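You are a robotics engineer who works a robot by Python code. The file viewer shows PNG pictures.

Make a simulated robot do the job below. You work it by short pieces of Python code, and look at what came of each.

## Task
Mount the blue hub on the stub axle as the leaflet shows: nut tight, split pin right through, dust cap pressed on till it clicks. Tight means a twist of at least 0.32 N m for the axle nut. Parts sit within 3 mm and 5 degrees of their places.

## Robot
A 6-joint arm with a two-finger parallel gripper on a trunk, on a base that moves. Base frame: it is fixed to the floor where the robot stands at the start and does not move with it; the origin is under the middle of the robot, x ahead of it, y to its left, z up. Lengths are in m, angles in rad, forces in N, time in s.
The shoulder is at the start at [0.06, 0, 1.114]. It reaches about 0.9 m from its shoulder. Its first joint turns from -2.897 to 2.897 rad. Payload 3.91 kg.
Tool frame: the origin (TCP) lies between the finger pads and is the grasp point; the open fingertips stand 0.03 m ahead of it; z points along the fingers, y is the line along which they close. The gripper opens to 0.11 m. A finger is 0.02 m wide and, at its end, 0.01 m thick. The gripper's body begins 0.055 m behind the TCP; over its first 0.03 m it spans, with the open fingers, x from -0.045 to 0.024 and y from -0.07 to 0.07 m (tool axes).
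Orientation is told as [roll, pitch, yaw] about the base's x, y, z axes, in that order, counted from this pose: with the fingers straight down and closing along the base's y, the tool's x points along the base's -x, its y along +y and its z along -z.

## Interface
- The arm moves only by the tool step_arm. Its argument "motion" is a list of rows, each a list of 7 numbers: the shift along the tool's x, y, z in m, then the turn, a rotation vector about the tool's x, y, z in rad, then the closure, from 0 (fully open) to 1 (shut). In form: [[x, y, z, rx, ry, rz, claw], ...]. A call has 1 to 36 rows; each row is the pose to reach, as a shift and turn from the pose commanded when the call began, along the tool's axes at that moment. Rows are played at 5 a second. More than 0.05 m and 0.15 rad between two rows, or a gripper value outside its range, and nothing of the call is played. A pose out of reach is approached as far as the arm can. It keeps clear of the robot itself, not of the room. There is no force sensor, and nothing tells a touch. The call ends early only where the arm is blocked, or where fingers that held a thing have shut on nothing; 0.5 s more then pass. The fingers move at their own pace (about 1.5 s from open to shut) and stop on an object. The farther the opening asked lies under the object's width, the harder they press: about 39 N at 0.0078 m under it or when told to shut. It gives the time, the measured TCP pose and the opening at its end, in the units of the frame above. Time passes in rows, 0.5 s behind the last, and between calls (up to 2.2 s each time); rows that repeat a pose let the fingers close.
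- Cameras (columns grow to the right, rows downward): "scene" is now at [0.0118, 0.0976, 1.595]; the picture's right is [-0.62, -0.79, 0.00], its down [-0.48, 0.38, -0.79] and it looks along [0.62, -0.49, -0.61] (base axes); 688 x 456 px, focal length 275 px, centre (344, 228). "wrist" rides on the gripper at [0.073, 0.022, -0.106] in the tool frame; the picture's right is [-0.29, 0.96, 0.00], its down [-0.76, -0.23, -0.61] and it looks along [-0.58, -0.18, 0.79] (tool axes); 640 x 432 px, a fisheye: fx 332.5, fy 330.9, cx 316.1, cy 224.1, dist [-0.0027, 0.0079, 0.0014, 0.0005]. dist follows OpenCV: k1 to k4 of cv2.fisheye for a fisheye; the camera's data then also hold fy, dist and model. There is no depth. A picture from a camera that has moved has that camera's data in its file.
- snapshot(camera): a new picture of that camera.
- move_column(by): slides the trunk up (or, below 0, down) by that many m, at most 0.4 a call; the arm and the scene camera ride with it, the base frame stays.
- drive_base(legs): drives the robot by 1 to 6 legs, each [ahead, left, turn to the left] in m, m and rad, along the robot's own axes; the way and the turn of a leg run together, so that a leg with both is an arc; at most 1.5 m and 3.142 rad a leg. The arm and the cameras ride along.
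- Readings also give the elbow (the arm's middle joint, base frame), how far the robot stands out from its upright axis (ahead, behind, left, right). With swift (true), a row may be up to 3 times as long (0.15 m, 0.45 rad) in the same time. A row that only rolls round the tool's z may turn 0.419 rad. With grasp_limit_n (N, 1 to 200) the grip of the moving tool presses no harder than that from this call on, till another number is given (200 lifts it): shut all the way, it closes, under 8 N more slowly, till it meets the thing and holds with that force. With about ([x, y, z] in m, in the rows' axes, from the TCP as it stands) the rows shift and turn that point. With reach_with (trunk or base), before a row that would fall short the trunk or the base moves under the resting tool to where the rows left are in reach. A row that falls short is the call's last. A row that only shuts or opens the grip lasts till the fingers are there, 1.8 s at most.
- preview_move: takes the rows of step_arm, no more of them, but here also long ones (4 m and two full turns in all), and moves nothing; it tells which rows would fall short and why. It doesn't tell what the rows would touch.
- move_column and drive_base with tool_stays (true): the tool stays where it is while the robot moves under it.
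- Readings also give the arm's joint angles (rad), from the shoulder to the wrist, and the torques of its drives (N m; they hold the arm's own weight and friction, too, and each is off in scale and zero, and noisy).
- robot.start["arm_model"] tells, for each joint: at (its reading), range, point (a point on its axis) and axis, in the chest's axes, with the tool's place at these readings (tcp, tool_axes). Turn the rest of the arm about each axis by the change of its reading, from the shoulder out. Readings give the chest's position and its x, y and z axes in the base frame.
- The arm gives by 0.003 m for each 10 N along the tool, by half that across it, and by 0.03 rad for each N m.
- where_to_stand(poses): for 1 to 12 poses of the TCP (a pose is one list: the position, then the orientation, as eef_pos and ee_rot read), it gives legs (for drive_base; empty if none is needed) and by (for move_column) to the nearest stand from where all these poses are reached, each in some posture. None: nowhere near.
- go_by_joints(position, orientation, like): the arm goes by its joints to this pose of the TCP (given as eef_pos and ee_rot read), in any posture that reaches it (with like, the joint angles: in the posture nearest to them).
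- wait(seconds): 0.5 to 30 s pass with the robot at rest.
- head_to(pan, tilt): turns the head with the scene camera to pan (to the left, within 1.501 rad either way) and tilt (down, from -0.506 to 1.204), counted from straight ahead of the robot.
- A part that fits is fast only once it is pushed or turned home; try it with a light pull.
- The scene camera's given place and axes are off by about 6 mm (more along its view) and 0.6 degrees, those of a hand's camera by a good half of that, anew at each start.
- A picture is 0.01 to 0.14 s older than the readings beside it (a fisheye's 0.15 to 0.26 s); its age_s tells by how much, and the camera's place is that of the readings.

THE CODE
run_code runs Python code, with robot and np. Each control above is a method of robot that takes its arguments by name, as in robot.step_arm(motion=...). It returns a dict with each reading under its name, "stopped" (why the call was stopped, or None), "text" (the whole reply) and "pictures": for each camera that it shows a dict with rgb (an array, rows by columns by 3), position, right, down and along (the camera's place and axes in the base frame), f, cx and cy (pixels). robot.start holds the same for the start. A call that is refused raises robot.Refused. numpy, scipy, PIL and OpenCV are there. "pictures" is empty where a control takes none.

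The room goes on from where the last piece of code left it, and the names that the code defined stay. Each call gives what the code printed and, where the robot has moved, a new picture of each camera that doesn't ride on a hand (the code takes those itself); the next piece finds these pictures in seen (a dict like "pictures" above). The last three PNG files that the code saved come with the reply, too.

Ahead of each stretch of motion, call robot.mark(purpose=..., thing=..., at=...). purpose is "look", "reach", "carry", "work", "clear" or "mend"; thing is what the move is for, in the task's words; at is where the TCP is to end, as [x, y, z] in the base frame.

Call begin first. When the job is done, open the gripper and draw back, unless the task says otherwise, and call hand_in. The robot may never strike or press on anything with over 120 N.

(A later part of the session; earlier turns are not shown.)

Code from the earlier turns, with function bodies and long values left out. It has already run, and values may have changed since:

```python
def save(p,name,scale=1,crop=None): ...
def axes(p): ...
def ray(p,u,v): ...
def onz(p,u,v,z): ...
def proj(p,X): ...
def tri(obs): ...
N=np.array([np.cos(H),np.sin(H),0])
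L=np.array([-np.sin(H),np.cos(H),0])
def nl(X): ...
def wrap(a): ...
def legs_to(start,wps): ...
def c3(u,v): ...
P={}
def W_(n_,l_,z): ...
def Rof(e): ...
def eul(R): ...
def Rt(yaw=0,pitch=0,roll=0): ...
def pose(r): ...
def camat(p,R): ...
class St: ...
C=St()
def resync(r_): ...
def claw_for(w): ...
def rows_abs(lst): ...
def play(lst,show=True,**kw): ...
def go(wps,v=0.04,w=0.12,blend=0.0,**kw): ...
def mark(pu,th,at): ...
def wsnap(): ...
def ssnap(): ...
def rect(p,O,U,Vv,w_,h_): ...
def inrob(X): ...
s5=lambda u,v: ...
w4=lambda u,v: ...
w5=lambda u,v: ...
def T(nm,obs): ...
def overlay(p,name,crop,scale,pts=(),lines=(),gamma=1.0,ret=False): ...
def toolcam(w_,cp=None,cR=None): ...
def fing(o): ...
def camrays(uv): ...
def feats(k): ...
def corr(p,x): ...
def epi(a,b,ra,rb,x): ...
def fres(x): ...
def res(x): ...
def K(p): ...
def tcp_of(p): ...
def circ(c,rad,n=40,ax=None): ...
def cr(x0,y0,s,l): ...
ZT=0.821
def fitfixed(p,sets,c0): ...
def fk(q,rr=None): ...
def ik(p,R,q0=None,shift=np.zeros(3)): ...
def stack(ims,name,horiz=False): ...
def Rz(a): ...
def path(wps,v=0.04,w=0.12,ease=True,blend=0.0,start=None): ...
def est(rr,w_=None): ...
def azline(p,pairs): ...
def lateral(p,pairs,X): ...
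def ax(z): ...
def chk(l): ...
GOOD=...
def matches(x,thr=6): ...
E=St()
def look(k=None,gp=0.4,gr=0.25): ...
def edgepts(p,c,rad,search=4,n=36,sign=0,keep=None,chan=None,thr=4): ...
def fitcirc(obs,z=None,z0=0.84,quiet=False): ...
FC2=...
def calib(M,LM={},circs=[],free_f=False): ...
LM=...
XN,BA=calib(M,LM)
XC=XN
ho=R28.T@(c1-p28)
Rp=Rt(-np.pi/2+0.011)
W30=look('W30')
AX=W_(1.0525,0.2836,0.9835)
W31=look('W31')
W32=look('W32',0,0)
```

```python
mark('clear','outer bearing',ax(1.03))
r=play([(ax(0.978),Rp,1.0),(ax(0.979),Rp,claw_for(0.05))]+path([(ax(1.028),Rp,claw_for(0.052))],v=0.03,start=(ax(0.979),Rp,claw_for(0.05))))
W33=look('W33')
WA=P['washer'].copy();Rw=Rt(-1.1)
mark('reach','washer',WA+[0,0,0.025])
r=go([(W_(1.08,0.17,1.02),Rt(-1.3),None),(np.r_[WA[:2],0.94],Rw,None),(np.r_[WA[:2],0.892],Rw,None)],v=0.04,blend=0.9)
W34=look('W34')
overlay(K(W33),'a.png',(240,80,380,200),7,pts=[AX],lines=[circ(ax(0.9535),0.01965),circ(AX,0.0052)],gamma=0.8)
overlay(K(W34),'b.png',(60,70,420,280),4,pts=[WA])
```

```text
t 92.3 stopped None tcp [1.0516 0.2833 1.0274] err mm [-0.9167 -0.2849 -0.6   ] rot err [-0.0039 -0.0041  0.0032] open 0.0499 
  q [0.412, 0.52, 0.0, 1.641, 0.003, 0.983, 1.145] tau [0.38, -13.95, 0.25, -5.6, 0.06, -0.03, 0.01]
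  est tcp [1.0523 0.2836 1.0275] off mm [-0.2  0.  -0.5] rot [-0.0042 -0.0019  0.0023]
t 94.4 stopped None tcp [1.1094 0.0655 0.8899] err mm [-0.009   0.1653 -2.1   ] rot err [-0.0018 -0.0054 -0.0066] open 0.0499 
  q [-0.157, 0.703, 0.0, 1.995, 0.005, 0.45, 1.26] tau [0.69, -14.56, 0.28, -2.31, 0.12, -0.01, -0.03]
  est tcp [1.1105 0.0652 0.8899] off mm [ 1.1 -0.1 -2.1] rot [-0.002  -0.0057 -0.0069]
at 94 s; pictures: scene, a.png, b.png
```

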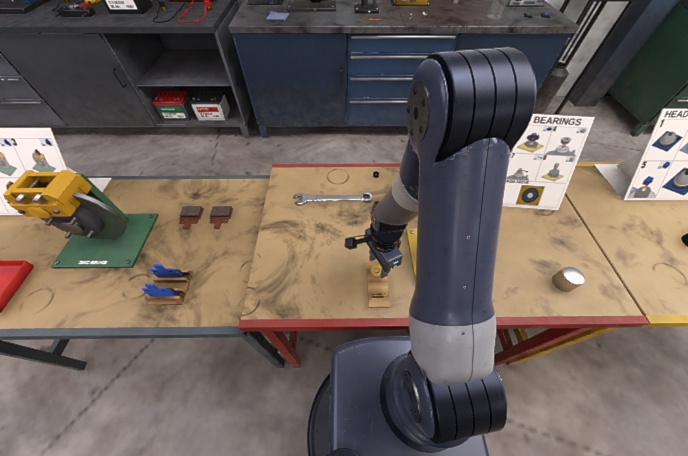

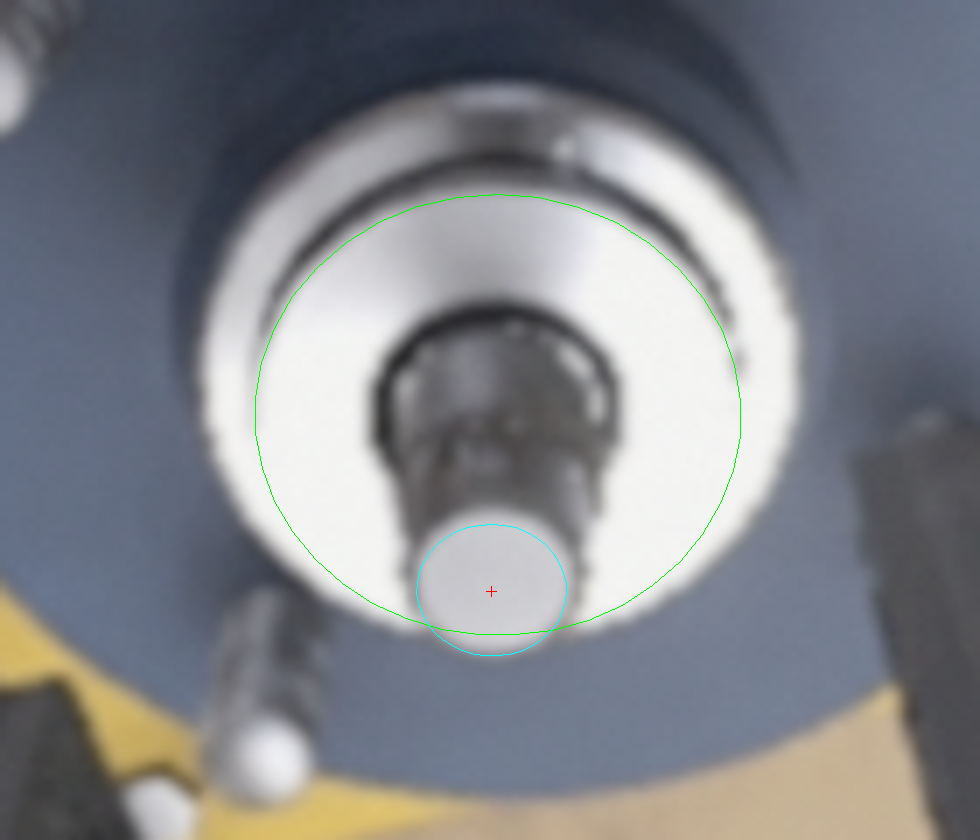

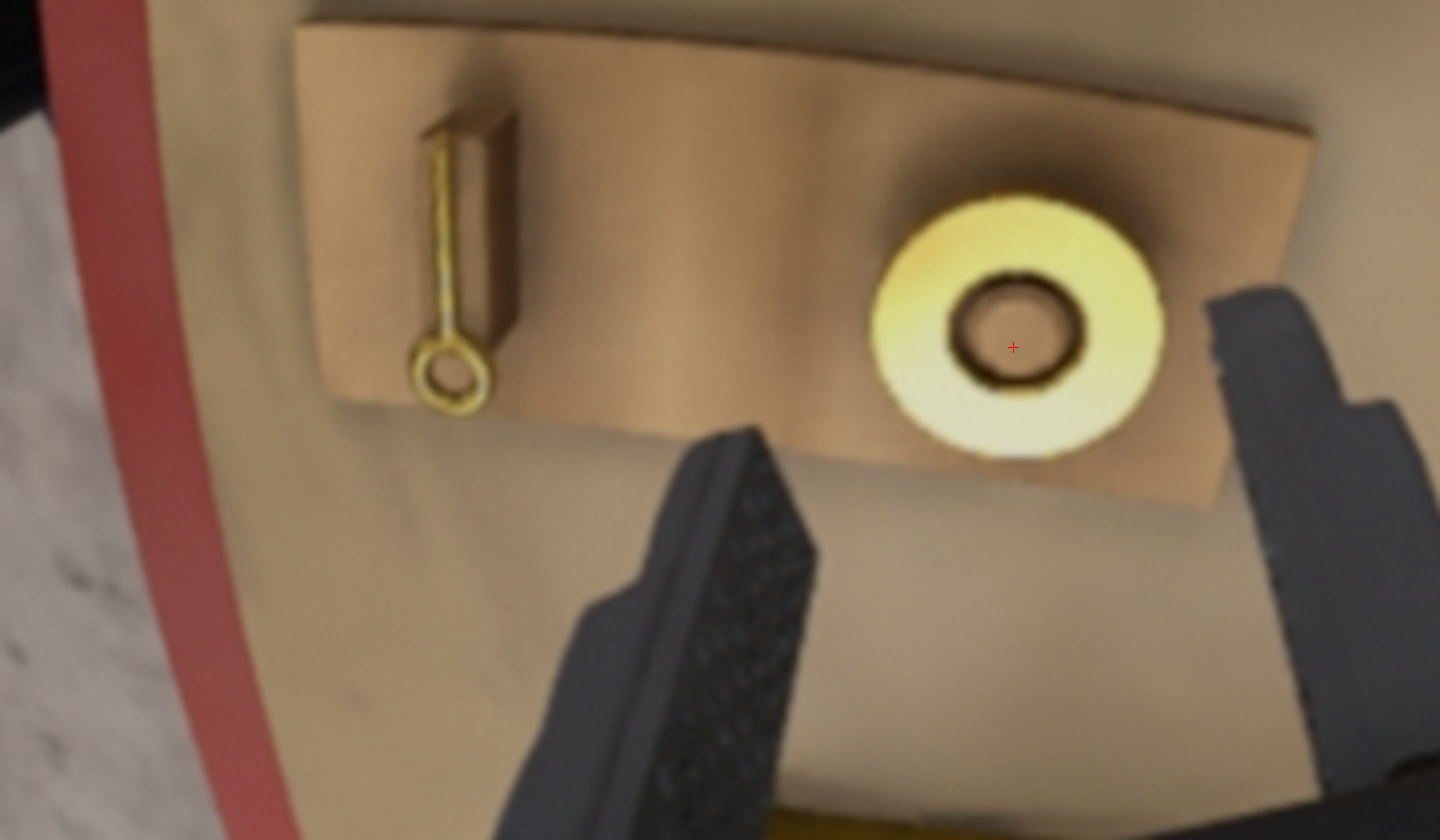

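```python
yc=(0.3,1,-0.6)
c0=onz(K(W34),60+1018/4,70+327/4,0.838)
e34=edgepts(K(W34),c0,0.0187,search=3,sign=-1);e18=edgepts(BA['W18'],WA,0.0187,search=3,sign=-1)
cw,rw=fitcirc([(K(W34),e34),(BA['W18'],e18)])
for z in(0.837,0.839):
    fitcirc([(K(W34),e34)],z=z);fitcirc([(BA['W18'],e18)],z=z)
fitcirc([(K(W34),edgepts(K(W34),c0,0.0088,search=2,sign=1))],z=0.838)
T('eye',[(K(W34),60+452/4,70+374/4),(BA['W18'],110/2.4,68/2.4)])
T('board',[(K(W34),60+1315/4,70+139/4),(BA['W18'],347/2.4,263/2.4)])
T('board2',[(K(W34),60+1214/4,70+510/4),(BA['W18'],238/2.4,324/2.4)])
overlay(BA['W18'],'a.png',(25,0,160,145),8,pts=[P['eye']],lines=[circ(cw,rw)])
```

```text
circle [1.1094 0.0604 0.8434] dia 0.0359 n 72 med res 0.28
circle [1.1091 0.0632 0.837 ] dia 0.0369 n 36 med res 0.12
circle [1.1094 0.0657 0.837 ] dia 0.0377 n 36 med res 0.13
circle [1.1093 0.0623 0.839 ] dia 0.0365 n 36 med res 0.12
circle [1.1094 0.0642 0.839 ] dia 0.0374 n 36 med res 0.13
circle [1.1094 0.0625 0.838 ] dia 0.0174 n 36 med res 0.04
eye [1.182  0.0753 0.8464] [[-2.1, 0.8], [1.1, 0.7]]
board [1.0768 0.0324 0.8301] [[0.1, 0.1], [0.0, -0.1]]
board2 [1.0756 0.0898 0.8294] [[0.3, 0.4], [0.1, -0.3]]
at 94 s; pictures: a.png
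```

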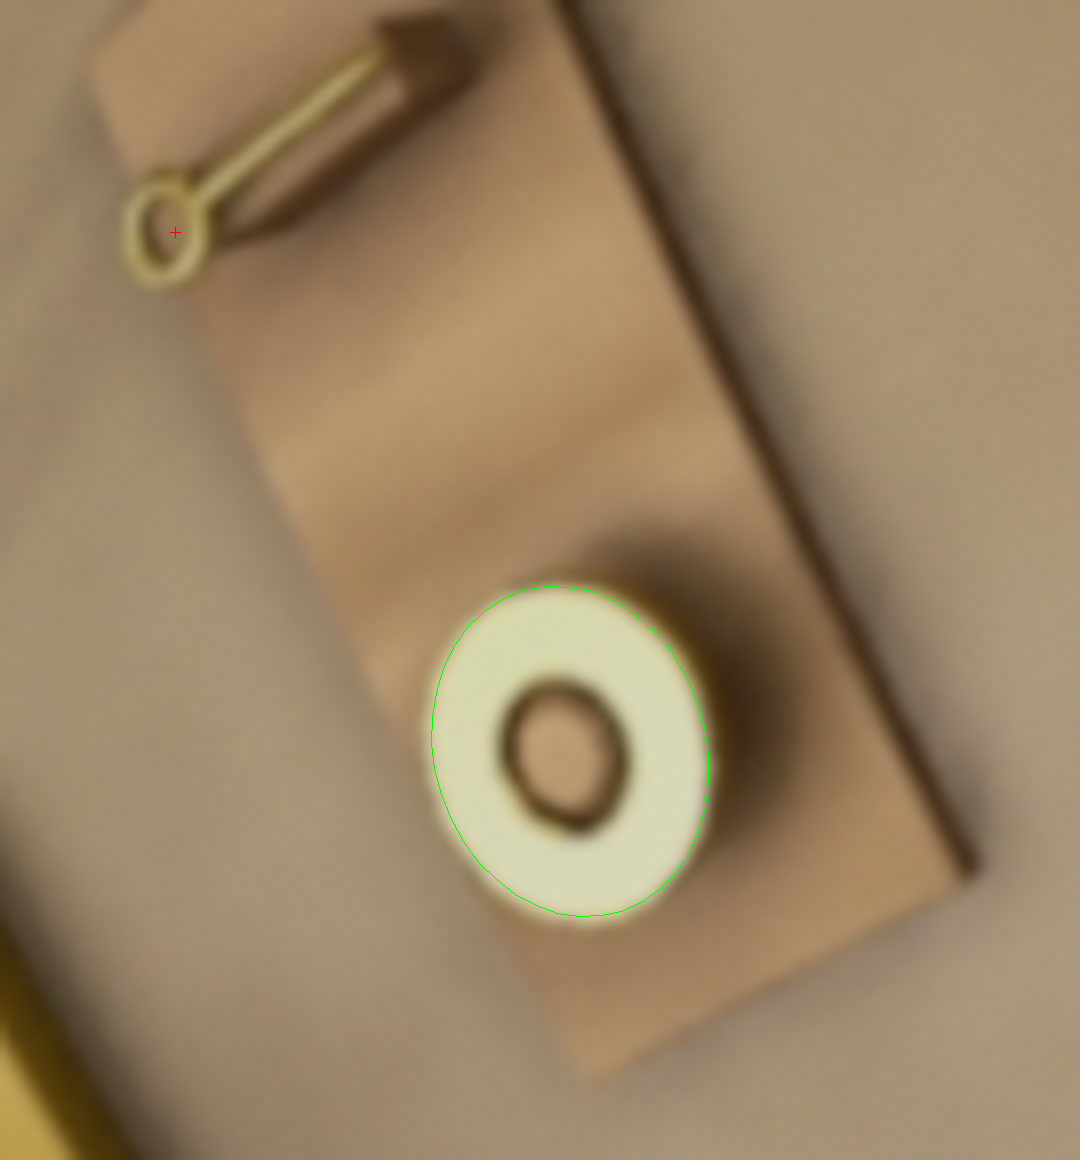

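```python
g=W_(1.1094,0.0608,0.869)
mark('reach','washer',g)
r=go([(g,Rw,claw_for(0.046))],v=0.018)
W35=look('W35')
e35=edgepts(K(W35),cw,0.018,search=6,sign=-1)
cw,rw=fitcirc([(K(W34),e34),(K(W35),e35)])
for z in(0.839,0.843):
    fitcirc([(K(W34),e34)],z=z);fitcirc([(K(W35),e35)],z=z)
overlay(K(W35),'b.png',(60,70,420,280),4,lines=[circ(cw,rw)])
```

```text
t 95.3 stopped None tcp [1.1094 0.0596 0.868 ] err mm [-0.0486 -1.2244 -1.    ] rot err [ 0.0009 -0.0018 -0.0006] open 0.0459 
  q [-0.173, 0.768, 0.0, 1.99, 0.002, 0.384, 1.272] tau [0.38, -14.69, 0.28, -1.59, 0.14, -0.06, -0.03]
  est tcp [1.1102 0.06   0.8684] off mm [ 0.8 -0.8 -0.6] rot [-0.0002 -0.0003 -0.0005]
circle [1.1094 0.0607 0.8425] dia 0.0357 n 72 med res 0.12
circle [1.1093 0.0623 0.839 ] dia 0.0365 n 36 med res 0.12
circle [1.1089 0.0627 0.839 ] dia 0.0366 n 36 med res 0.08
circle [1.1096 0.0605 0.843 ] dia 0.0355 n 36 med res 0.12
circle [1.1092 0.0603 0.843 ] dia 0.0355 n 36 med res 0.08
at 95 s; pictures: scene, b.png
```

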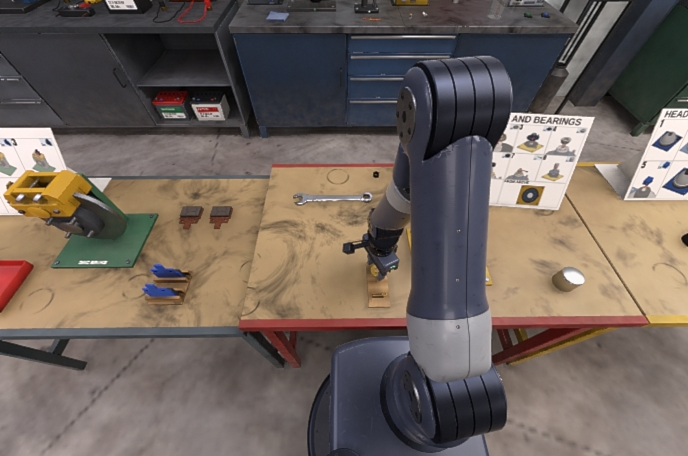

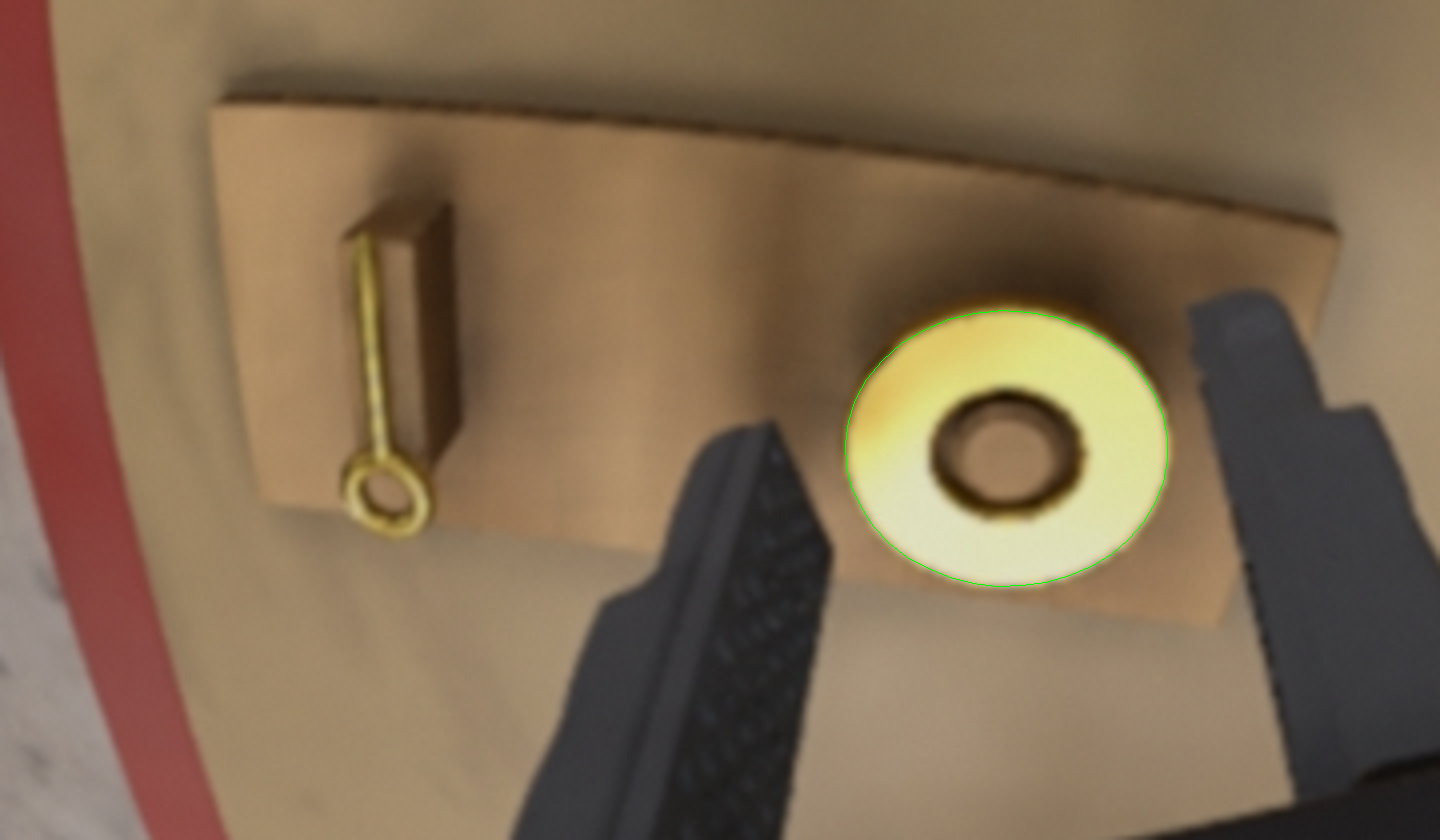

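```python
g=W_(1.1092,0.0607,0.8678)
r=play([(g,Rw,claw_for(0.042)),(g,Rw,1.0)])
W36=look(None,0,0);p36,R36=E.p,E.R
c1,_=fitcirc([(K(W36),edgepts(K(W36),cw,rw,search=4,sign=-1))],z=0.8425);hw=R36.T@(c1-p36);print(hw)
mark('carry','washer',ax(0.984))
r=go([(g+[0,0,0.035],None,None)],v=0.025)
W37=look(None)
stack([overlay(K(p),'',(220,110,400,250),5,ret=True,lines=[circ(c,rw)]) for p,c in((W36,c1),(W37,E.p+E.R@hw))],'w.png',True)
```

```text
t 96.5 stopped stopped in row 2: the held thing left the tool; the commanded pose is now the measured one tcp [1.1109 0.0608 0.8683] err mm [1.7209 0.1192 0.5   ] rot err [ 0.0018 -0.0036 -0.0006] open 0.0 
  q [-0.171, 0.77, 0.0, 1.99, 0.0, 0.384, 1.272] tau [0.3, -13.96, 0.18, -1.7, 0.02, 0.0, 0.04]
t: 96.5
eef_pos: [0.8753, -0.6868, 0.8683]
ee_rot: [-0.004, 0.0, 1.321]
opening: 0.0
joint angles: [-0.171, 0.77, 0.0, 1.99, 0.0, 0.384, 1.272]
joint torques: [0.3, -13.96, 0.18, -1.7, 0.02, 0.0, 0.04]
elbow: [0.9592, -0.7375, 1.3982]
joints allow a turn about the tool's z of: [1.745, -4.189]
trunk travel left (down, up): [-0.554, 0.036]
robot x, y, heading: [1.2002, -0.898, 2.425]
stands out: [0.446, 0.296, 0.296, 0.296]
chest position: [1.2014, -0.8979, 1.113]
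chest axes: [[-0.7531, 0.6579, -0.0005], [-0.6579, -0.7531, -0.0006], [-0.0008, -0.0001, 1.0]]
head pan, tilt: [0.0, 0.949]
stopped in row 2: the held thing left the tool; the commanded pose is now the measured one
  est tcp [1.1108 0.0609 0.8681] off mm [-0.1  0.1 -0.2] rot [-0.0017  0.0011  0.0003]
circle [1.1098 0.0608 0.8425] dia 0.0358 n 24 med res 0.18
[-0.0004  0.001   0.0256]
t 97.5 stopped None tcp [1.109  0.0617 0.9036] err mm [-0.2085  0.9542  0.8   ] rot err [-0. -0.  0.] open 0.0 
  q [-0.168, 0.663, 0.0, 1.991, 0.0, 0.489, 1.271] tau [0.57, -13.25, 0.24, -2.8, 0.02, -0.04, -0.03]
  est tcp [1.1085 0.0614 0.9034] off mm [-0.7  0.7  0.6] rot [-0.0015  0.0012 -0.0002]
at 98 s; pictures: scene, w.png
```

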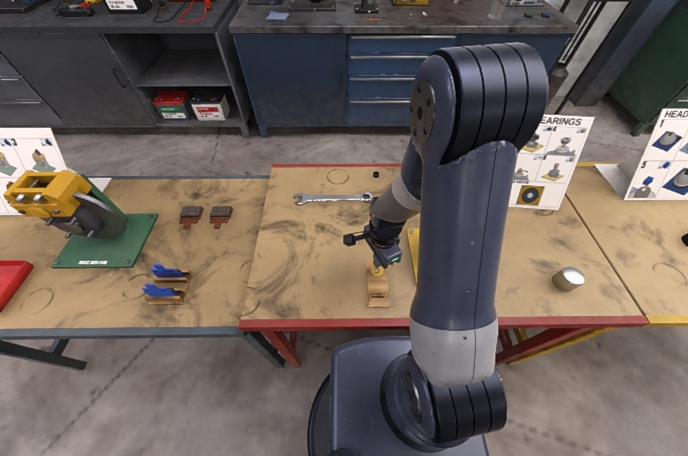

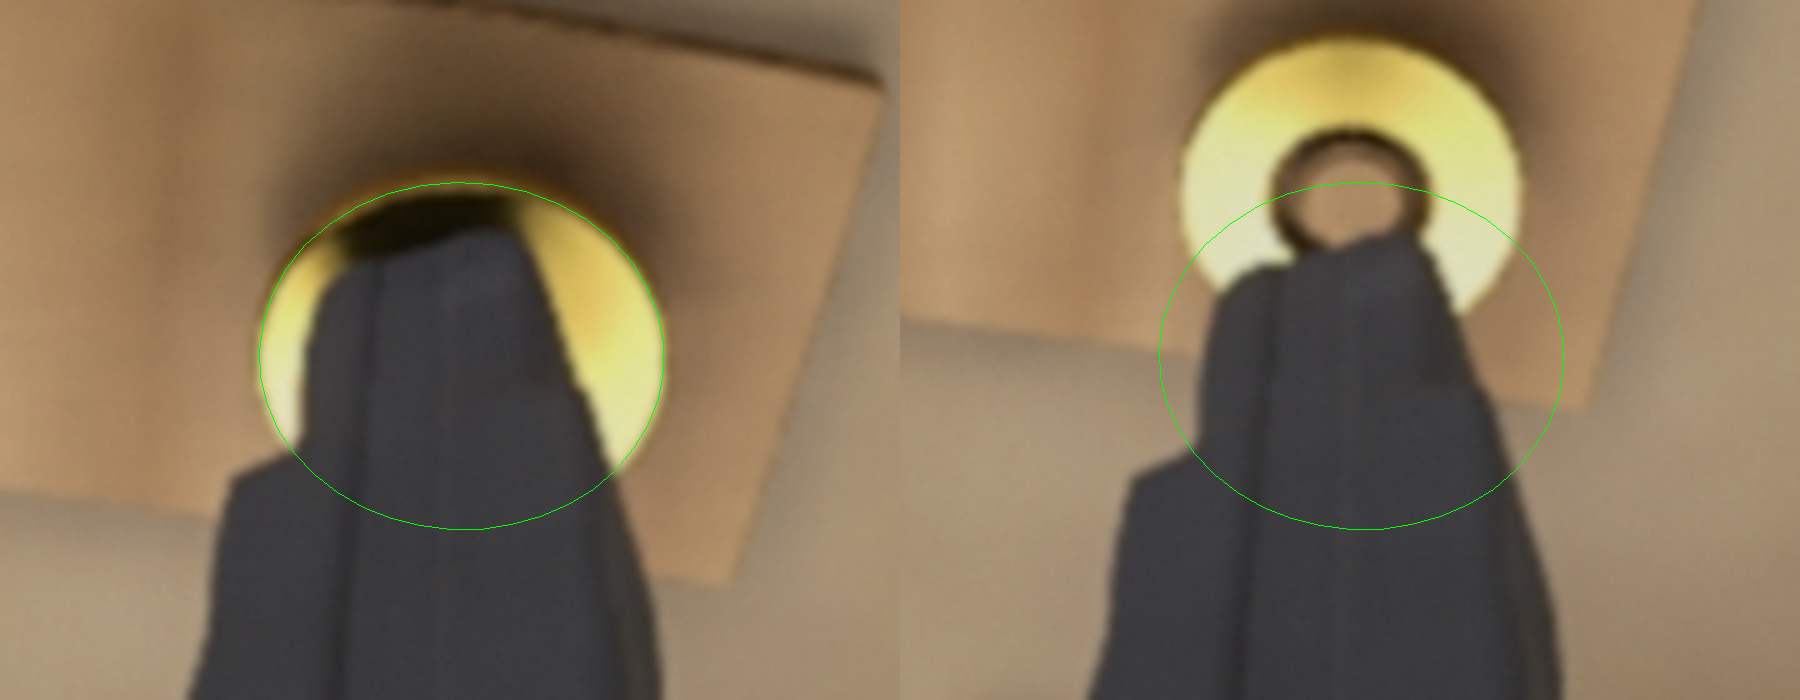

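```python
T('washer',[(K(W35),60+1008/4,70+449/4),(BA['W4'],100+1086/4,110+326/4)])
T('board',[(K(W35),60+1338/4,70+236/4),(BA['W4'],100+1156/4,110+361/4)])
T('board3',[(K(W35),60+210/4,70+106/4),(BA['W4'],100+1110/4,110+113/4)])
T('board4',[(K(W35),60+262/4,70+500/4),(BA['W4'],100+977/4,110+137/4)])
T('eye',[(K(W35),60+388/4,70+494/4),(BA['W4'],100+1030/4,110+204/4)])
overlay(BA['W17'],'a.png',(560,20,640,100),12,pts=[P['washer'],P['board']],lines=[circ(P['washer'],0.0185)],gamma=0.8)
```

```text
washer [1.1083 0.0647 0.8343] [[0.5, 0.7], [0.1, -0.2]]
board [1.0756 0.0332 0.8281] [[0.7, 1.1], [0.1, -0.3]]
board3 [1.2118 0.0351 0.8265] [[0.2, 0.6], [0.1, -0.1]]
board4 [1.2127 0.0953 0.8238] [[0.3, 0.7], [0.2, -0.2]]
eye [1.1829 0.0788 0.8412] [[0.5, 0.9], [0.2, -0.2]]
at 98 s; pictures: a.png
```

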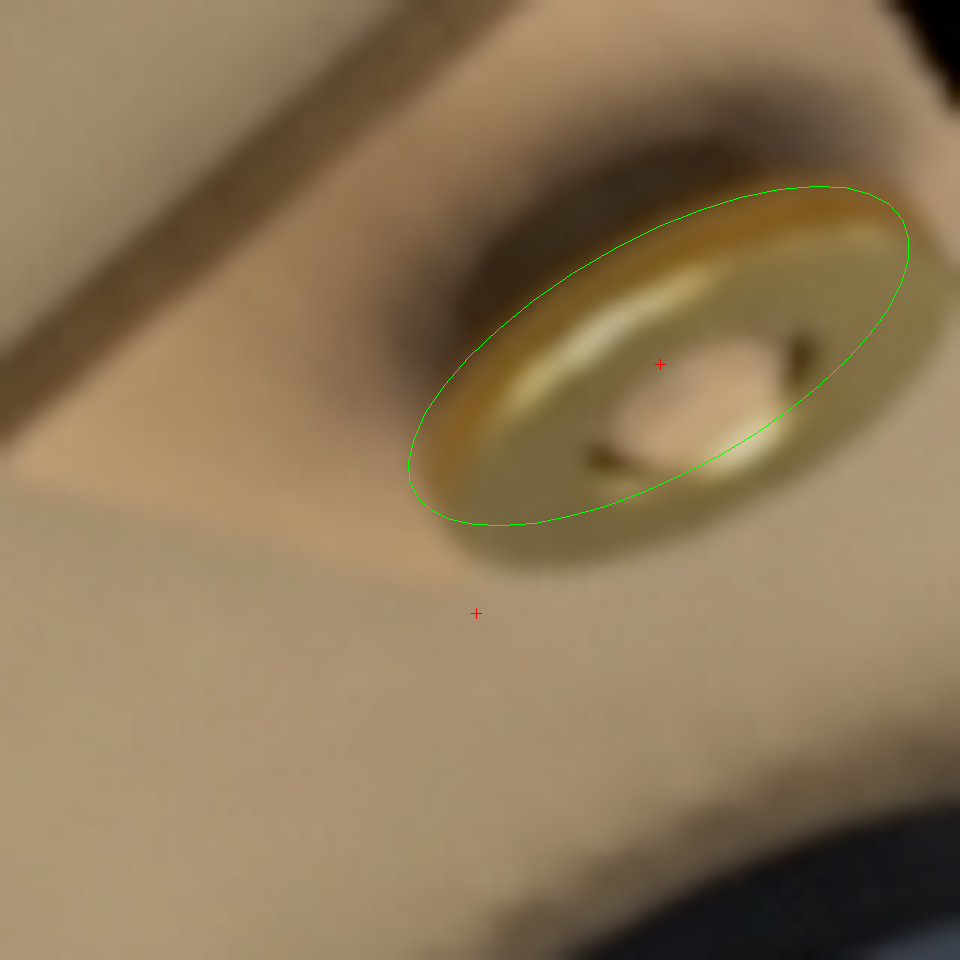

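```python
T('washer',[(K(W35),60+1008/4,70+449/4),(BA['W17'],560+697/12,20+401/12)])
T('board2',[(K(W35),60+1220/4,70+630/4),(BA['W17'],560+0/12,20+462/12)])
T('board',[(K(W35),60+1338/4,70+236/4),(BA['W17'],560+470/12,20+590/12)])
FC2+=[(0.0459,-1,1,60+772/4,70+420/4),(0.0459,-1,-1,60+834/4,70+548/4),(0.0459,1,1,60+1186/4,70+307/4)]
LM['washer']=[('W18',25+566/8,755/8),('W4',100+1086/4,110+326/4),('W35',60+1008/4,70+453/4),('W34',60+1018/4,70+331/4),('W17',560+697/12,20+403/12)]
LM['board2']=[('W35',60+1220/4,70+630/4),('W17',560,20+462/12),('W34',60+1214/4,70+510/4),('W18',25+592/8,1088/8)]
LM['board']=[('W35',60+1338/4,70+236/4),('W34',60+1315/4,70+139/4),('W18',25+962/8,880/8),('W4',100+1156/4,110+361/4)]
LM['eye']=[('W35',60+388/4,70+494/4),('W34',60+452/4,70+374/4),('W18',25+167/8,229/8),('W4',100+1030/4,110+204/4)]
LM['tip']+=[('W31',260+485/10,135+645/10),('W32',230+560/7,110+822/7),('W33',240+492/7,80+581/7)]
GOOD['W34']=0.0012;GOOD['W18']=0.001
M=matches(XC);XN,BA=calib(M,LM)
```

```text
washer [1.1088 0.0629 0.8367] [[0.1, 0.1], [0.1, -0.1]]
board2 [1.0746 0.0924 0.8256] [[-0.7, -0.5], [-0.3, 0.5]]
board [1.0758 0.0332 0.8265] [[-0.5, -0.3], [-0.2, 0.2]]
[ 0.0023 -0.0023  0.0058 -0.0041  0.0045  0.001   0.0021 -0.0002] [0.0001 0.0003 0.0004 0.0006 0.0007 0.0006 0.0003 0.0004] [-0.1 -0.8  0.5  1.   0.  -0.7 -0.1 -0.7  0.3  0.2 -0.3 -0.3 -0.3  0.9 -0.2 -0.4 -0.2  0.2 -0.4 -0.1 -0.2 -0.5 -0.1  1.3  0.5 -0.7]
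W0 [ 0.  -0.   0.1] [ 0.2 -0.1 -0.4] | W1 [ 0.3  0.1 -0.7] [-2.8  0.8  1. ] | Wx [0.4 1.3 0.7] [1.4 0.6 0.9] | W4 [-1.7 -2.3  0.2] [1.1 0.7 0.4] | W5 [-0.  -1.1 -1.2] [-0.5  0.9  0.8] | W6 [ 1.  -0.7 -1.2] [1.5 1.4 1.2] | W7 [-1.6 -1.8 -1.2] [ 2.3 -2.8  0.1] | W8 [ 1.1 -0.7  1.6] [1.9 0.7 0.3] | W9 [1.3 0.5 2.4] [ 0.1 -1.9  0.5] | W10 [0.  0.8 2.4] [-0.2 -2.   1.6] | W11 [-0.8  0.   0.3] [-2.2 -0.7  1.2] | W13 [0.4 0.8 1. ] [-1.4  2.7 -1.6] | W14 [0.  0.8 0.8] [-0.8 -0.3 -0.1] | W15 [ 0.7 -0.1  0.4] [-0.9  0.9  0.5] | W16 [0.4 0.2 0.6] [-0.2  0.6  0.6] | W17 [-0.2 -0.   0.1] [-0.  -0.2 -0. ] | W18 [-2.  -0.3 -0.2] [-0.  -0.8 -0.4] | W19 [ 0.5 -0.3 -1. ] [ 1.   0.3 -0. ] | W22 [-1.3  0.6 -0.7] [ 0.5  0.9 -0.5] | W23 [ 0.3 -0.1  0.1] [ 0.4 -0.1 -0. ] | W24 [ 0.1 -0.2  0. ] [-0.9  0.  -0.3] | W25 [-0.   0.1 -0.2] [ 0.4 -0.5  0.2] | W26 [ 0.3  0.1 -0.6] [-0.7 -0.9 -0.4] | W27 [ 0.1 -0.5 -0.5] [-1.4 -0.4 -0.2] | W30 [-0.5 -0.1 -0.6] [0.7 0.5 0.4] | W31 [-0.5  0.1 -0.3] [-1.  -1.1  0.3] | W32 [0.7 0.1 0.1] [1.5 3.  0.7] | W33 [0.1 0.3 0.3] [ 1.1  1.4 -0.2] | W34 [-0.2 -0.2  2.7] [ 1.  -1.4 -0.2] | W35 [0.3 0.3 1.3] [-0.2 -1.1  0.1] | 
tip [1.0521 0.2833 0.9836] [0.2 0.2 0.3 0.2 0.1 0.2 0.1]
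bBL [0.9695 0.1889 0.8361] [0.5 0.2 0.1 0.4 0.3]
bBR [0.9681 0.3762 0.8363] [0.4 0.2 0.2 0.1]
bFR [1.1353 0.3778 0.8364] [0.2 0.1]
bFL [1.1371 0.1904 0.8354] [0.1 0.1]
outer [1.1932 0.4836 0.8359] [0.1 0.3 0. ]
hub0 [ 1.0279 -0.1085  0.8894] [0.5 0.5 1.1]
stud1 [ 1.0611 -0.0677  0.8776] [0.2 0.3 0.2]
washer [1.109  0.0642 0.8371] [0.2 0.5 0.1 0.2 0.5]
board2 [1.0743 0.0932 0.8259] [0.4 1.  0.1 0.7]
board [1.0754 0.0339 0.8265] [0.4 0.2 0.4 0.6]
eye [1.1836 0.0785 0.8424] [0.1 0.2 0.  0.2]
at 98 s; pictures: none, as the robot has not moved
```

```python
XC=XN;AX=P['tip'].copy();WA=P['washer'].copy()
g=np.r_[WA[:2],0.8613]
mark('mend','washer',g)
r=play([(g+[0,0,dz],Rw,claw_for(w_)) for dz,w_ in((0.038,0.03),(0.03,0.05),(0.022,0.05),(0.014,0.05),(0.006,0.05),(0.0005,0.05),(0,0.05))])
W38=look('W38')
c1,rw=fitcirc([(K(W38),edgepts(K(W38),WA,0.0185,search=5,sign=-1))],z=WA[2]);print(E.R.T@(c1-E.p))
if np.linalg.norm((c1-E.p)[:2])<0.0025:
    g=C.p+0.7*(c1-E.p)*[1,1,0]
    r=play([(g,C.R,claw_for(0.044)),(g,C.R,1.0)])
    W36=look(None,0,0);p36,R36=E.p,E.R
    c1,_=fitcirc([(K(W36),edgepts(K(W36),c1,rw,search=4,sign=-1))],z=WA[2]);hw=R36.T@(c1-p36);print(hw)
    if r['opening']>0.03:
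        mark('carry','washer',ax(0.983))
        r=go([(g+[0,0,0.035],None,None)],v=0.025)
        W37=look(None)
stack([overlay(K(p),'',(220,110,400,250),5,ret=True,lines=[circ(c,rw)]) for p,c in((W36,c1),(W37,E.p+E.R@hw))],'w.png',True)
```

```text
t 99.4 stopped None tcp [1.1088 0.0634 0.8625] err mm [-0.2592 -0.7282  1.2   ] rot err [ 0.0018  0.0054 -0.0026] open 0.0499 
  q [-0.164, 0.792, 0.0, 1.988, -0.007, 0.358, 1.272] tau [-0.28, -15.39, 0.22, -1.42, 0.06, 0.07, 0.05]
  est tcp [1.1091 0.0637 0.8615] off mm [ 0.1 -0.5  0.2] rot [ 0.0011  0.0047 -0.0017]
circle [1.109  0.0648 0.8371] dia 0.0377 n 36 med res 0.09
[-0.0009 -0.0005  0.0244]
t 101.0 stopped None tcp [1.1096 0.0652 0.8612] err mm [ 0.5885  0.5021 -0.192 ] rot err [ 0.0042  0.0033 -0.0022] open 0.0368 
  q [-0.161, 0.791, 0.0, 1.986, -0.01, 0.36, 1.272] tau [0.18, -14.86, 0.22, -1.62, 0.0, 0.02, 0.03]
  est tcp [1.1084 0.065  0.8613] off mm [-0.6  0.3 -0.1] rot [ 0.0027  0.0037 -0.0008]
circle [1.1084 0.065  0.8371] dia 0.0376 n 36 med res 0.1
[ 0.0001 -0.0001  0.0242]
t 101.9 stopped None tcp [1.1097 0.0642 0.8974] err mm [ 0.6649 -0.495   1.008 ] rot err [ 0.0042  0.0033 -0.0022] open 0.0368 
  q [-0.162, 0.679, 0.0, 1.998, -0.009, 0.461, 1.272] tau [-0.1, -13.56, 0.2, -2.74, -0.01, 0.06, 0.04]
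  est tcp [1.1091 0.064  0.8973] off mm [ 0.2 -0.7  0.9] rot [ 0.003   0.0032 -0.0009]
at 102 s; pictures: scene, w.png
```

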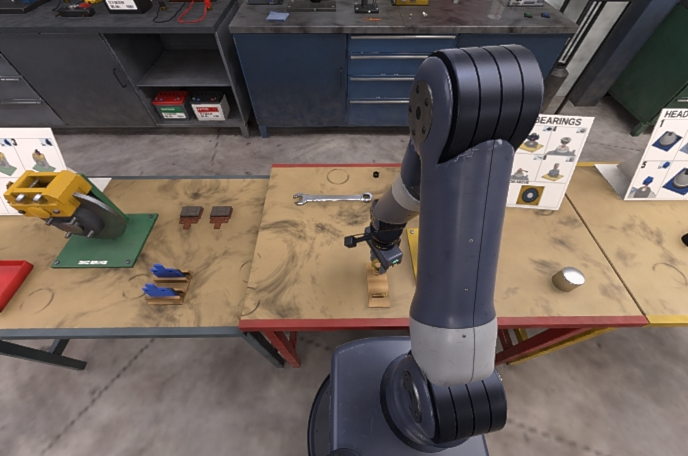

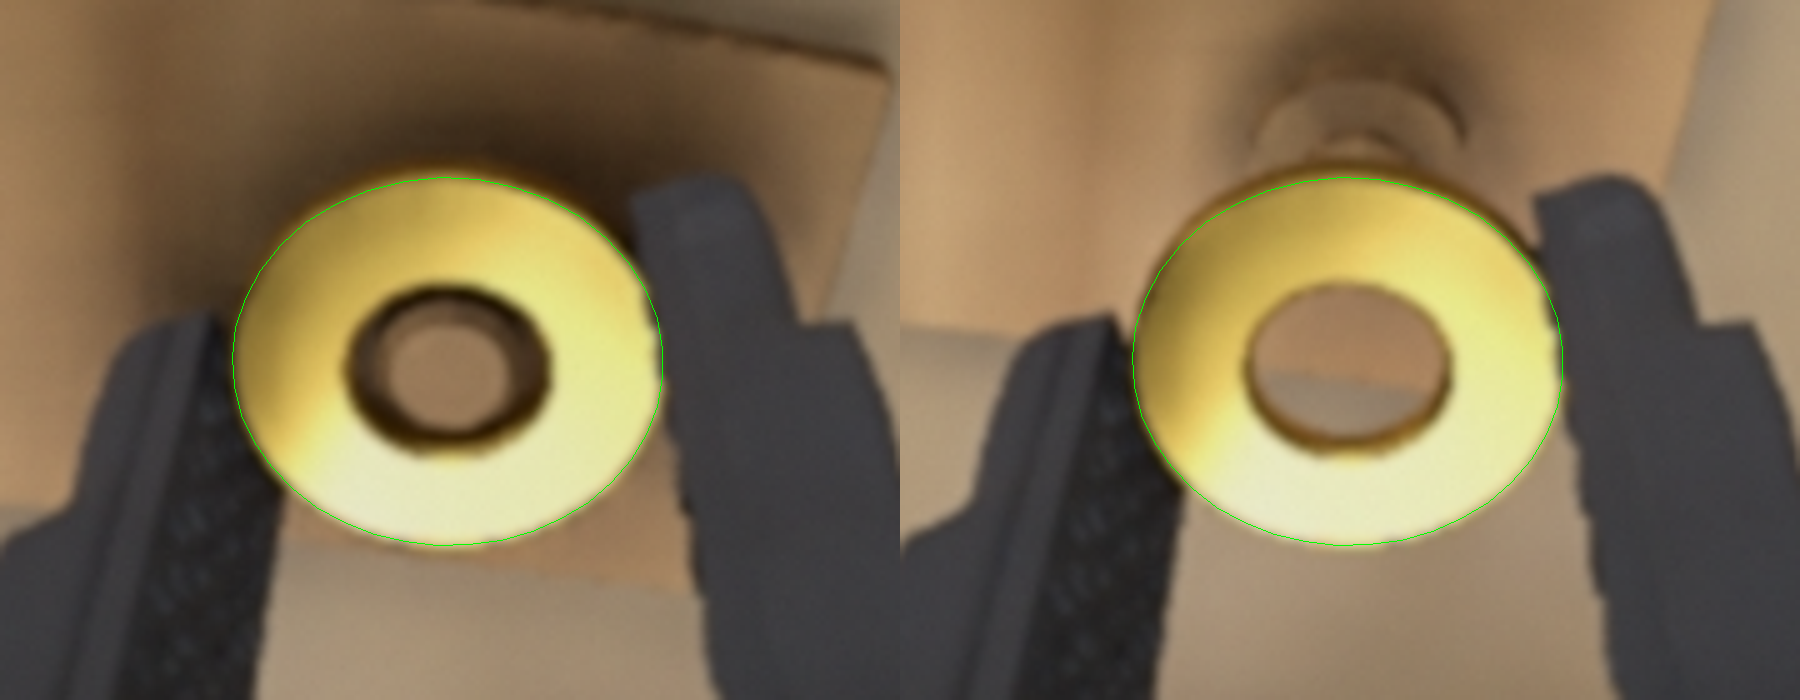

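```python
Rn=Rt(-0.12)
r=go([(W_(1.098,0.10,0.985),Rt(-0.75),None),(W_(1.062,0.24,1.032),Rt(-0.22),None),(ax(1.029),Rn,None),(ax(1.017),Rn,None)],v=0.035,w=0.14,blend=0.4)
W39=look('W39');overlay(K(W39),'a.png',(250,120,370,230),8,pts=[AX],lines=[circ(E.p+E.R@hw,0.009),circ(AX,0.0054)],gamma=0.8)
```

```text
t 104.5 stopped None tcp [1.0515 0.2862 1.0162] err mm [-0.6313  2.8728 -0.8   ] rot err [-0.0039  0.0015  0.0004] open 0.0368 
  q [0.419, 0.545, 0.0, 1.648, 0.007, 0.949, -0.3] tau [0.37, -14.83, 0.29, -5.16, 0.04, -0.02, 0.04]
  est tcp [1.0515 0.2858 1.0155] off mm [-0.6  2.5 -1.5] rot [-0.0062  0.0009 -0.0001]
at 105 s; pictures: scene, a.png
```

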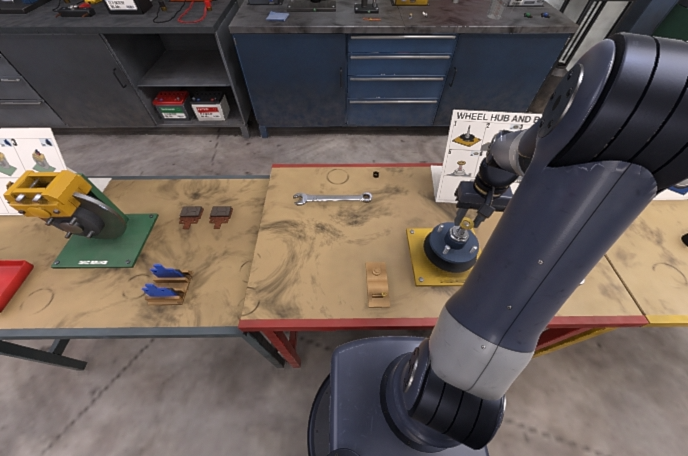

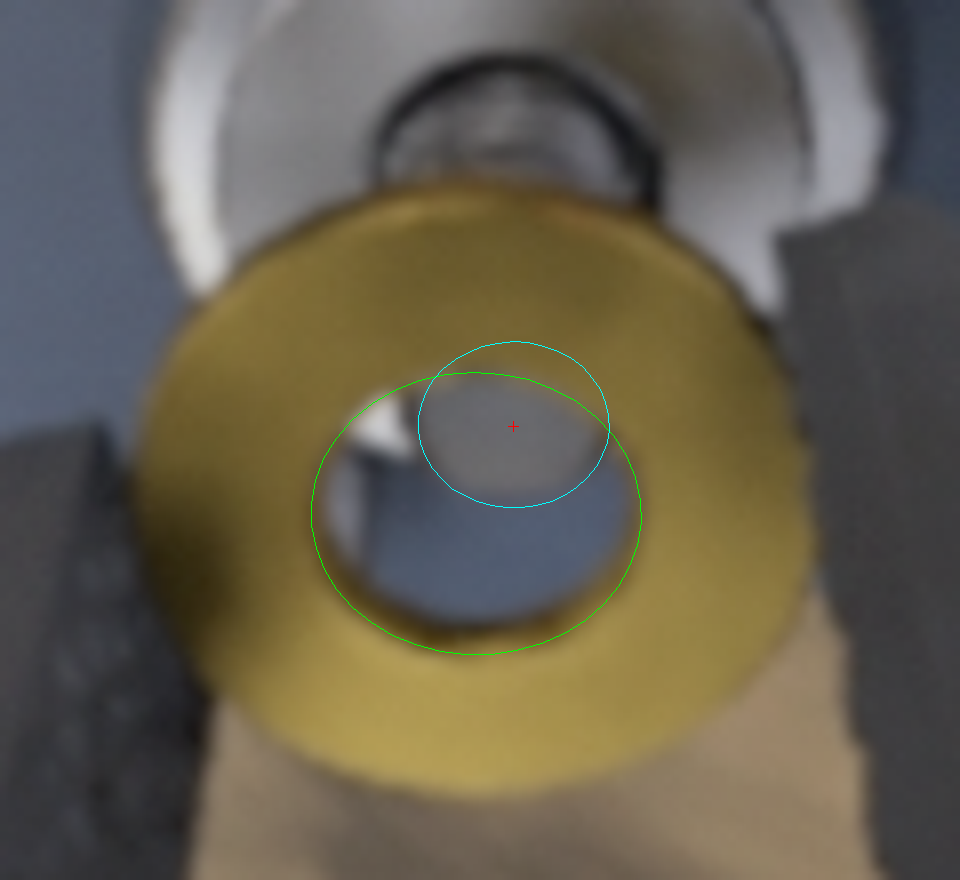

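```python
d=(AX+0.0004*N-(E.p+E.R@hw))*[1,1,0];print(nl(d))
b=C.p+0.85*d
mark('work','washer',ax(0.984))
r=play([(np.r_[b[:2],z],Rn,1.0) for z in(1.014,1.008,1.0025,1.002)])
W40=look('W40');overlay(K(W40),'a.png',(250,120,370,230),8,pts=[AX],lines=[circ(E.p+E.R@hw,0.009),circ(AX,0.0054),circ(ax(0.971),0.008)],gamma=0.8);print(nl(E.p+E.R@hw),nl(AX))
```

```text
[ 0.0009 -0.0025 -0.    ]
t 105.5 stopped None tcp [1.0523 0.2826 1.0025] err mm [-0.3442  0.4568  0.5   ] rot err [-0.0039  0.0015  0.0004] open 0.0368 
  q [0.412, 0.564, 0.0, 1.67, 0.007, 0.906, -0.295] tau [0.42, -14.43, 0.22, -5.54, 0.04, -0.05, -0.03]
  est tcp [1.0527 0.2824 1.0023] off mm [0.  0.3 0.3] rot [-0.0049  0.0022  0.0002]
[1.0528 0.2824 0.9781] [1.0521 0.2833 0.9836]
at 106 s; pictures: scene, a.png
```

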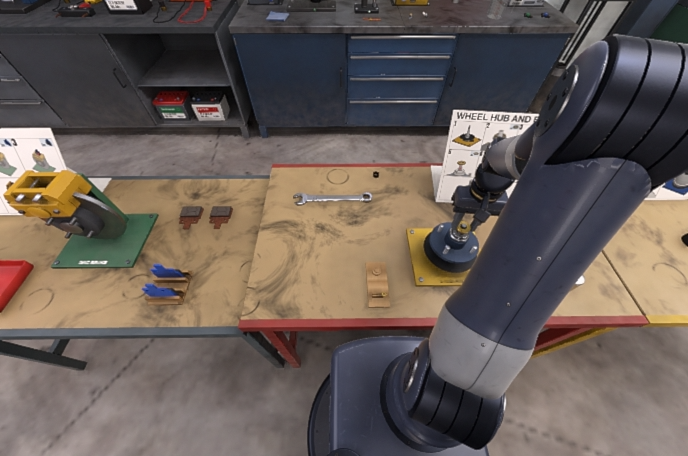

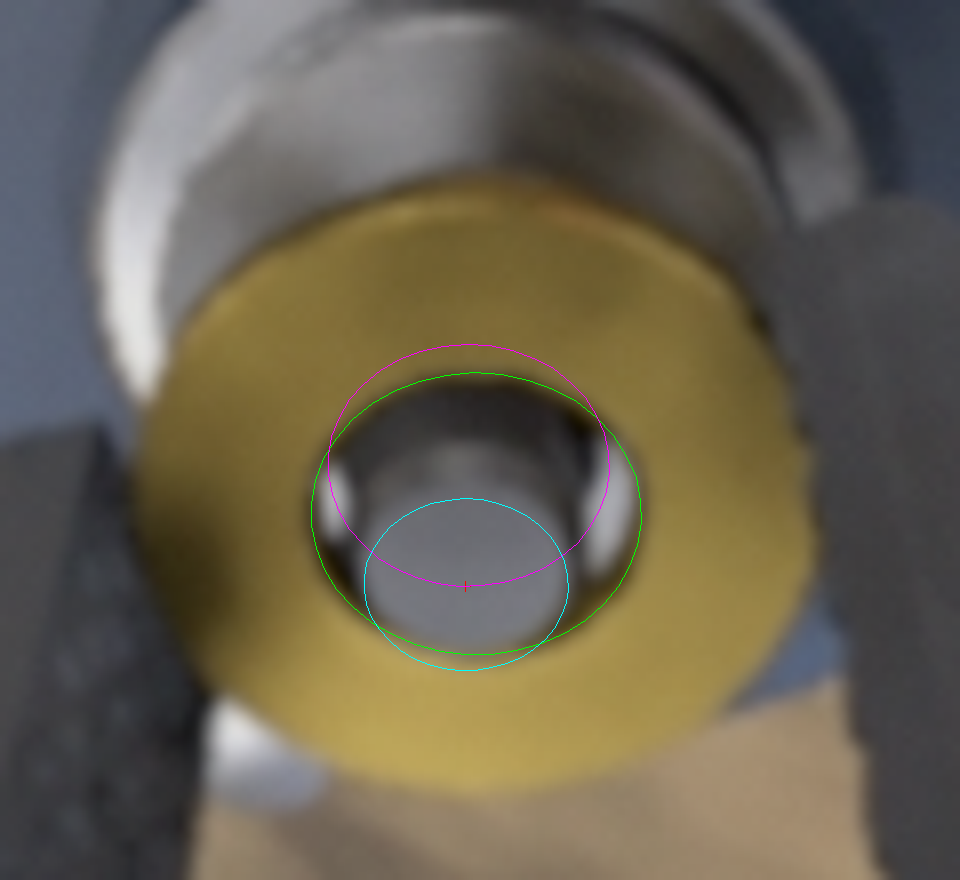

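```python
b=C.p+0.0006*L
r=play([(np.r_[b[:2],z],Rn,1.0) for z in(0.999,0.994,0.988,0.9845,0.984)])
W41=look('W41',0,0);overlay(K(W41),'a.png',(250,120,370,250),7,pts=[AX],lines=[circ(E.p+E.R@hw,0.009),circ(AX,0.0054),circ(E.p+E.R@hw,rw)],gamma=0.8);print(nl(E.p+E.R@hw),nl(AX))
```

```text
t 106.6 stopped None tcp [1.0523 0.2828 0.9843] err mm [-0.4151 -0.0376  0.3   ] rot err [0.0064 0.0033 0.0014] open 0.0368 
  q [0.407, 0.6, 0.0, 1.682, -0.005, 0.853, -0.281] tau [0.48, -13.39, 0.23, -4.02, 0.04, 0.4, 0.01]
  est tcp [1.0519 0.2825 0.9843] off mm [-0.8 -0.4  0.3] rot [ 0.005   0.0029 -0.0003]
[1.0519 0.2827 0.96  ] [1.0521 0.2833 0.9836]
at 107 s; pictures: scene, a.png
```

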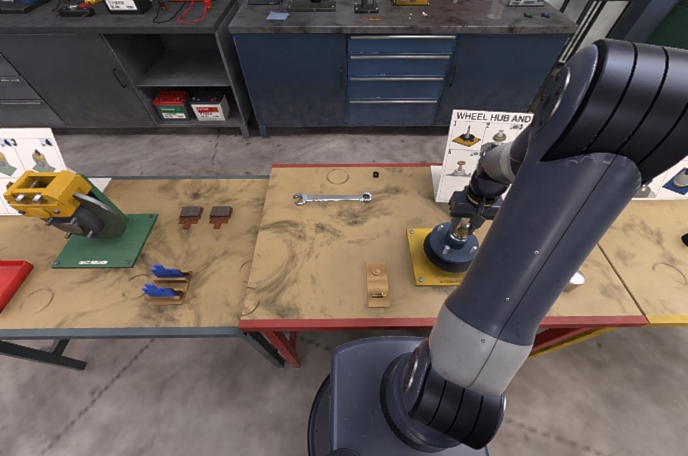

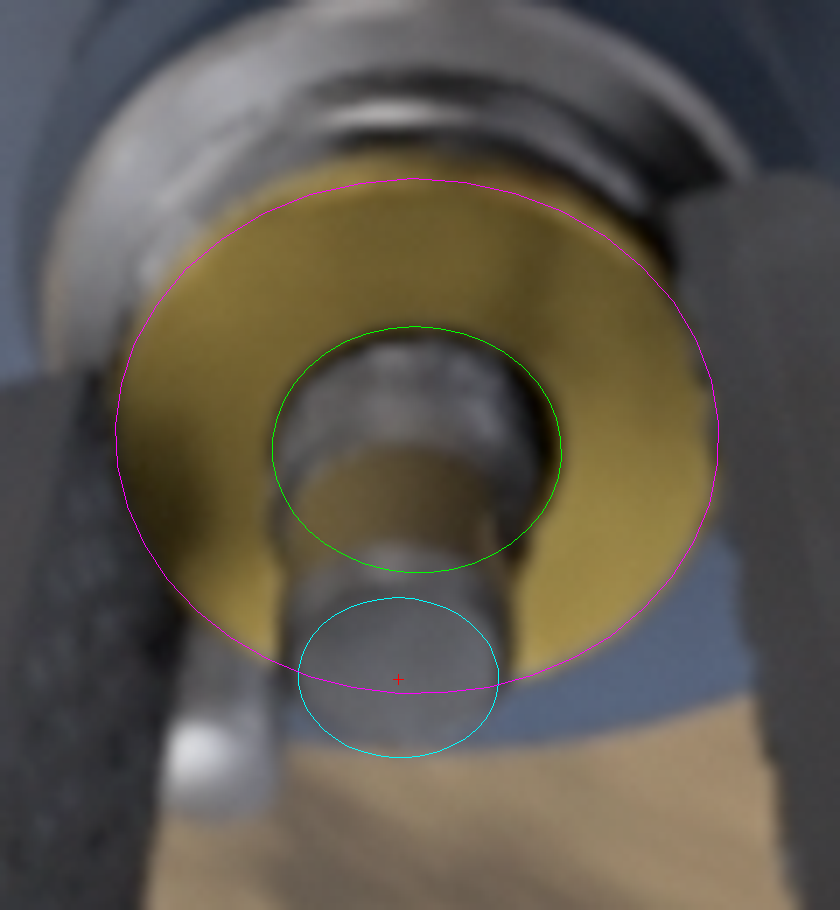

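```python
mark('clear','washer',ax(1.03))
b=C.p.copy()
r=play([(b+[0,0,0.001],Rn,claw_for(0.046))]+path([(np.r_[b[:2],1.028],Rn,None)],v=0.025,start=(b+[0,0,0.001],Rn,claw_for(0.046))))
W42=look('W42')
T('nutc1',[(BA['W8'],100+498/14,118+686/14),(BA['W7'],330+260/10,490/10),(BA['W9'],170/2,464/2)])
top=np.array([onz(BA['W8'],u,v,P['nutc1'][2]) for u,v in cr(100,118,14,[(498,686),(658,568),(575,375),(325,305),(172,438),(272,618)])]);NUT=top.mean(0);print('nut',nl(NUT),np.degrees(np.arctan2((top-NUT)@L,(top-NUT)@N))%60)
Rl=Rt(-0.12,-0.3)
g=np.r_[NUT[:2],ZT+0.005]-0.03*Rl[:,2];print(ik(g,Rl),ik(g-0.045*Rl[:,2],Rl))
mark('reach','axle nut',g)
r=go([(W_(0.93,0.18,1.02),Rt(-0.12,-0.12),None),(g-0.08*Rl[:,2],Rl,None),(g-0.04*Rl[:,2],Rl,None)],v=0.04,blend=0.9)
W43=look('W43')
overlay(K(W42),'a.png',(240,80,380,200),7,pts=[AX],lines=[circ(ax(0.958),0.0188),circ(AX,0.0052)],gamma=0.8)
overlay(K(W43),'b.png',(260,100,360,190),10,lines=[np.r_[top,top[:1]]],gamma=0.6)
```

```text
t 108.2 stopped None tcp [1.0529 0.2832 1.0269] err mm [ 0.1771  0.3488 -1.1   ] rot err [0.0042 0.0015 0.0014] open 0.0457 
  q [0.41, 0.517, 0.0, 1.648, -0.003, 0.972, -0.286] tau [0.19, -13.84, 0.17, -5.65, 0.03, 0.09, 0.03]
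  est tcp [1.0531 0.2832 1.0273] off mm [ 0.4  0.3 -0.7] rot [0.0035 0.002  0.    ]
nutc1 [0.6822 0.0934 0.8331] [[-0.2, 0.2], [0.1, 0.1], [-0.0, -0.5]]
nut [0.6961 0.091  0.8331] [51.1176 53.4156 53.7    52.014  54.0457 53.7387]
(array([-0.051,  1.471,  0.   ,  0.401, -0.062,  0.975,  0.201]), 0.0) (array([-0.055,  1.34 ,  0.   ,  0.542, -0.064,  0.964,  0.206]), 0.0)
t 111.3 stopped None tcp [0.7152 0.0884 0.8929] err mm [-1.4414 -0.0604  0.0264] rot err [-0.0024 -0.0037  0.002 ] open 0.0457 
  q [-0.054, 1.354, 0.0, 0.529, -0.061, 0.965, 0.202] tau [-0.06, -25.7, 0.22, -7.16, -0.02, -0.21, 0.05]
  est tcp [0.7161 0.0877 0.8932] off mm [-0.5 -0.8  0.3] rot [-0.0017 -0.003   0.0022]
at 111 s; pictures: scene, a.png, b.png
```

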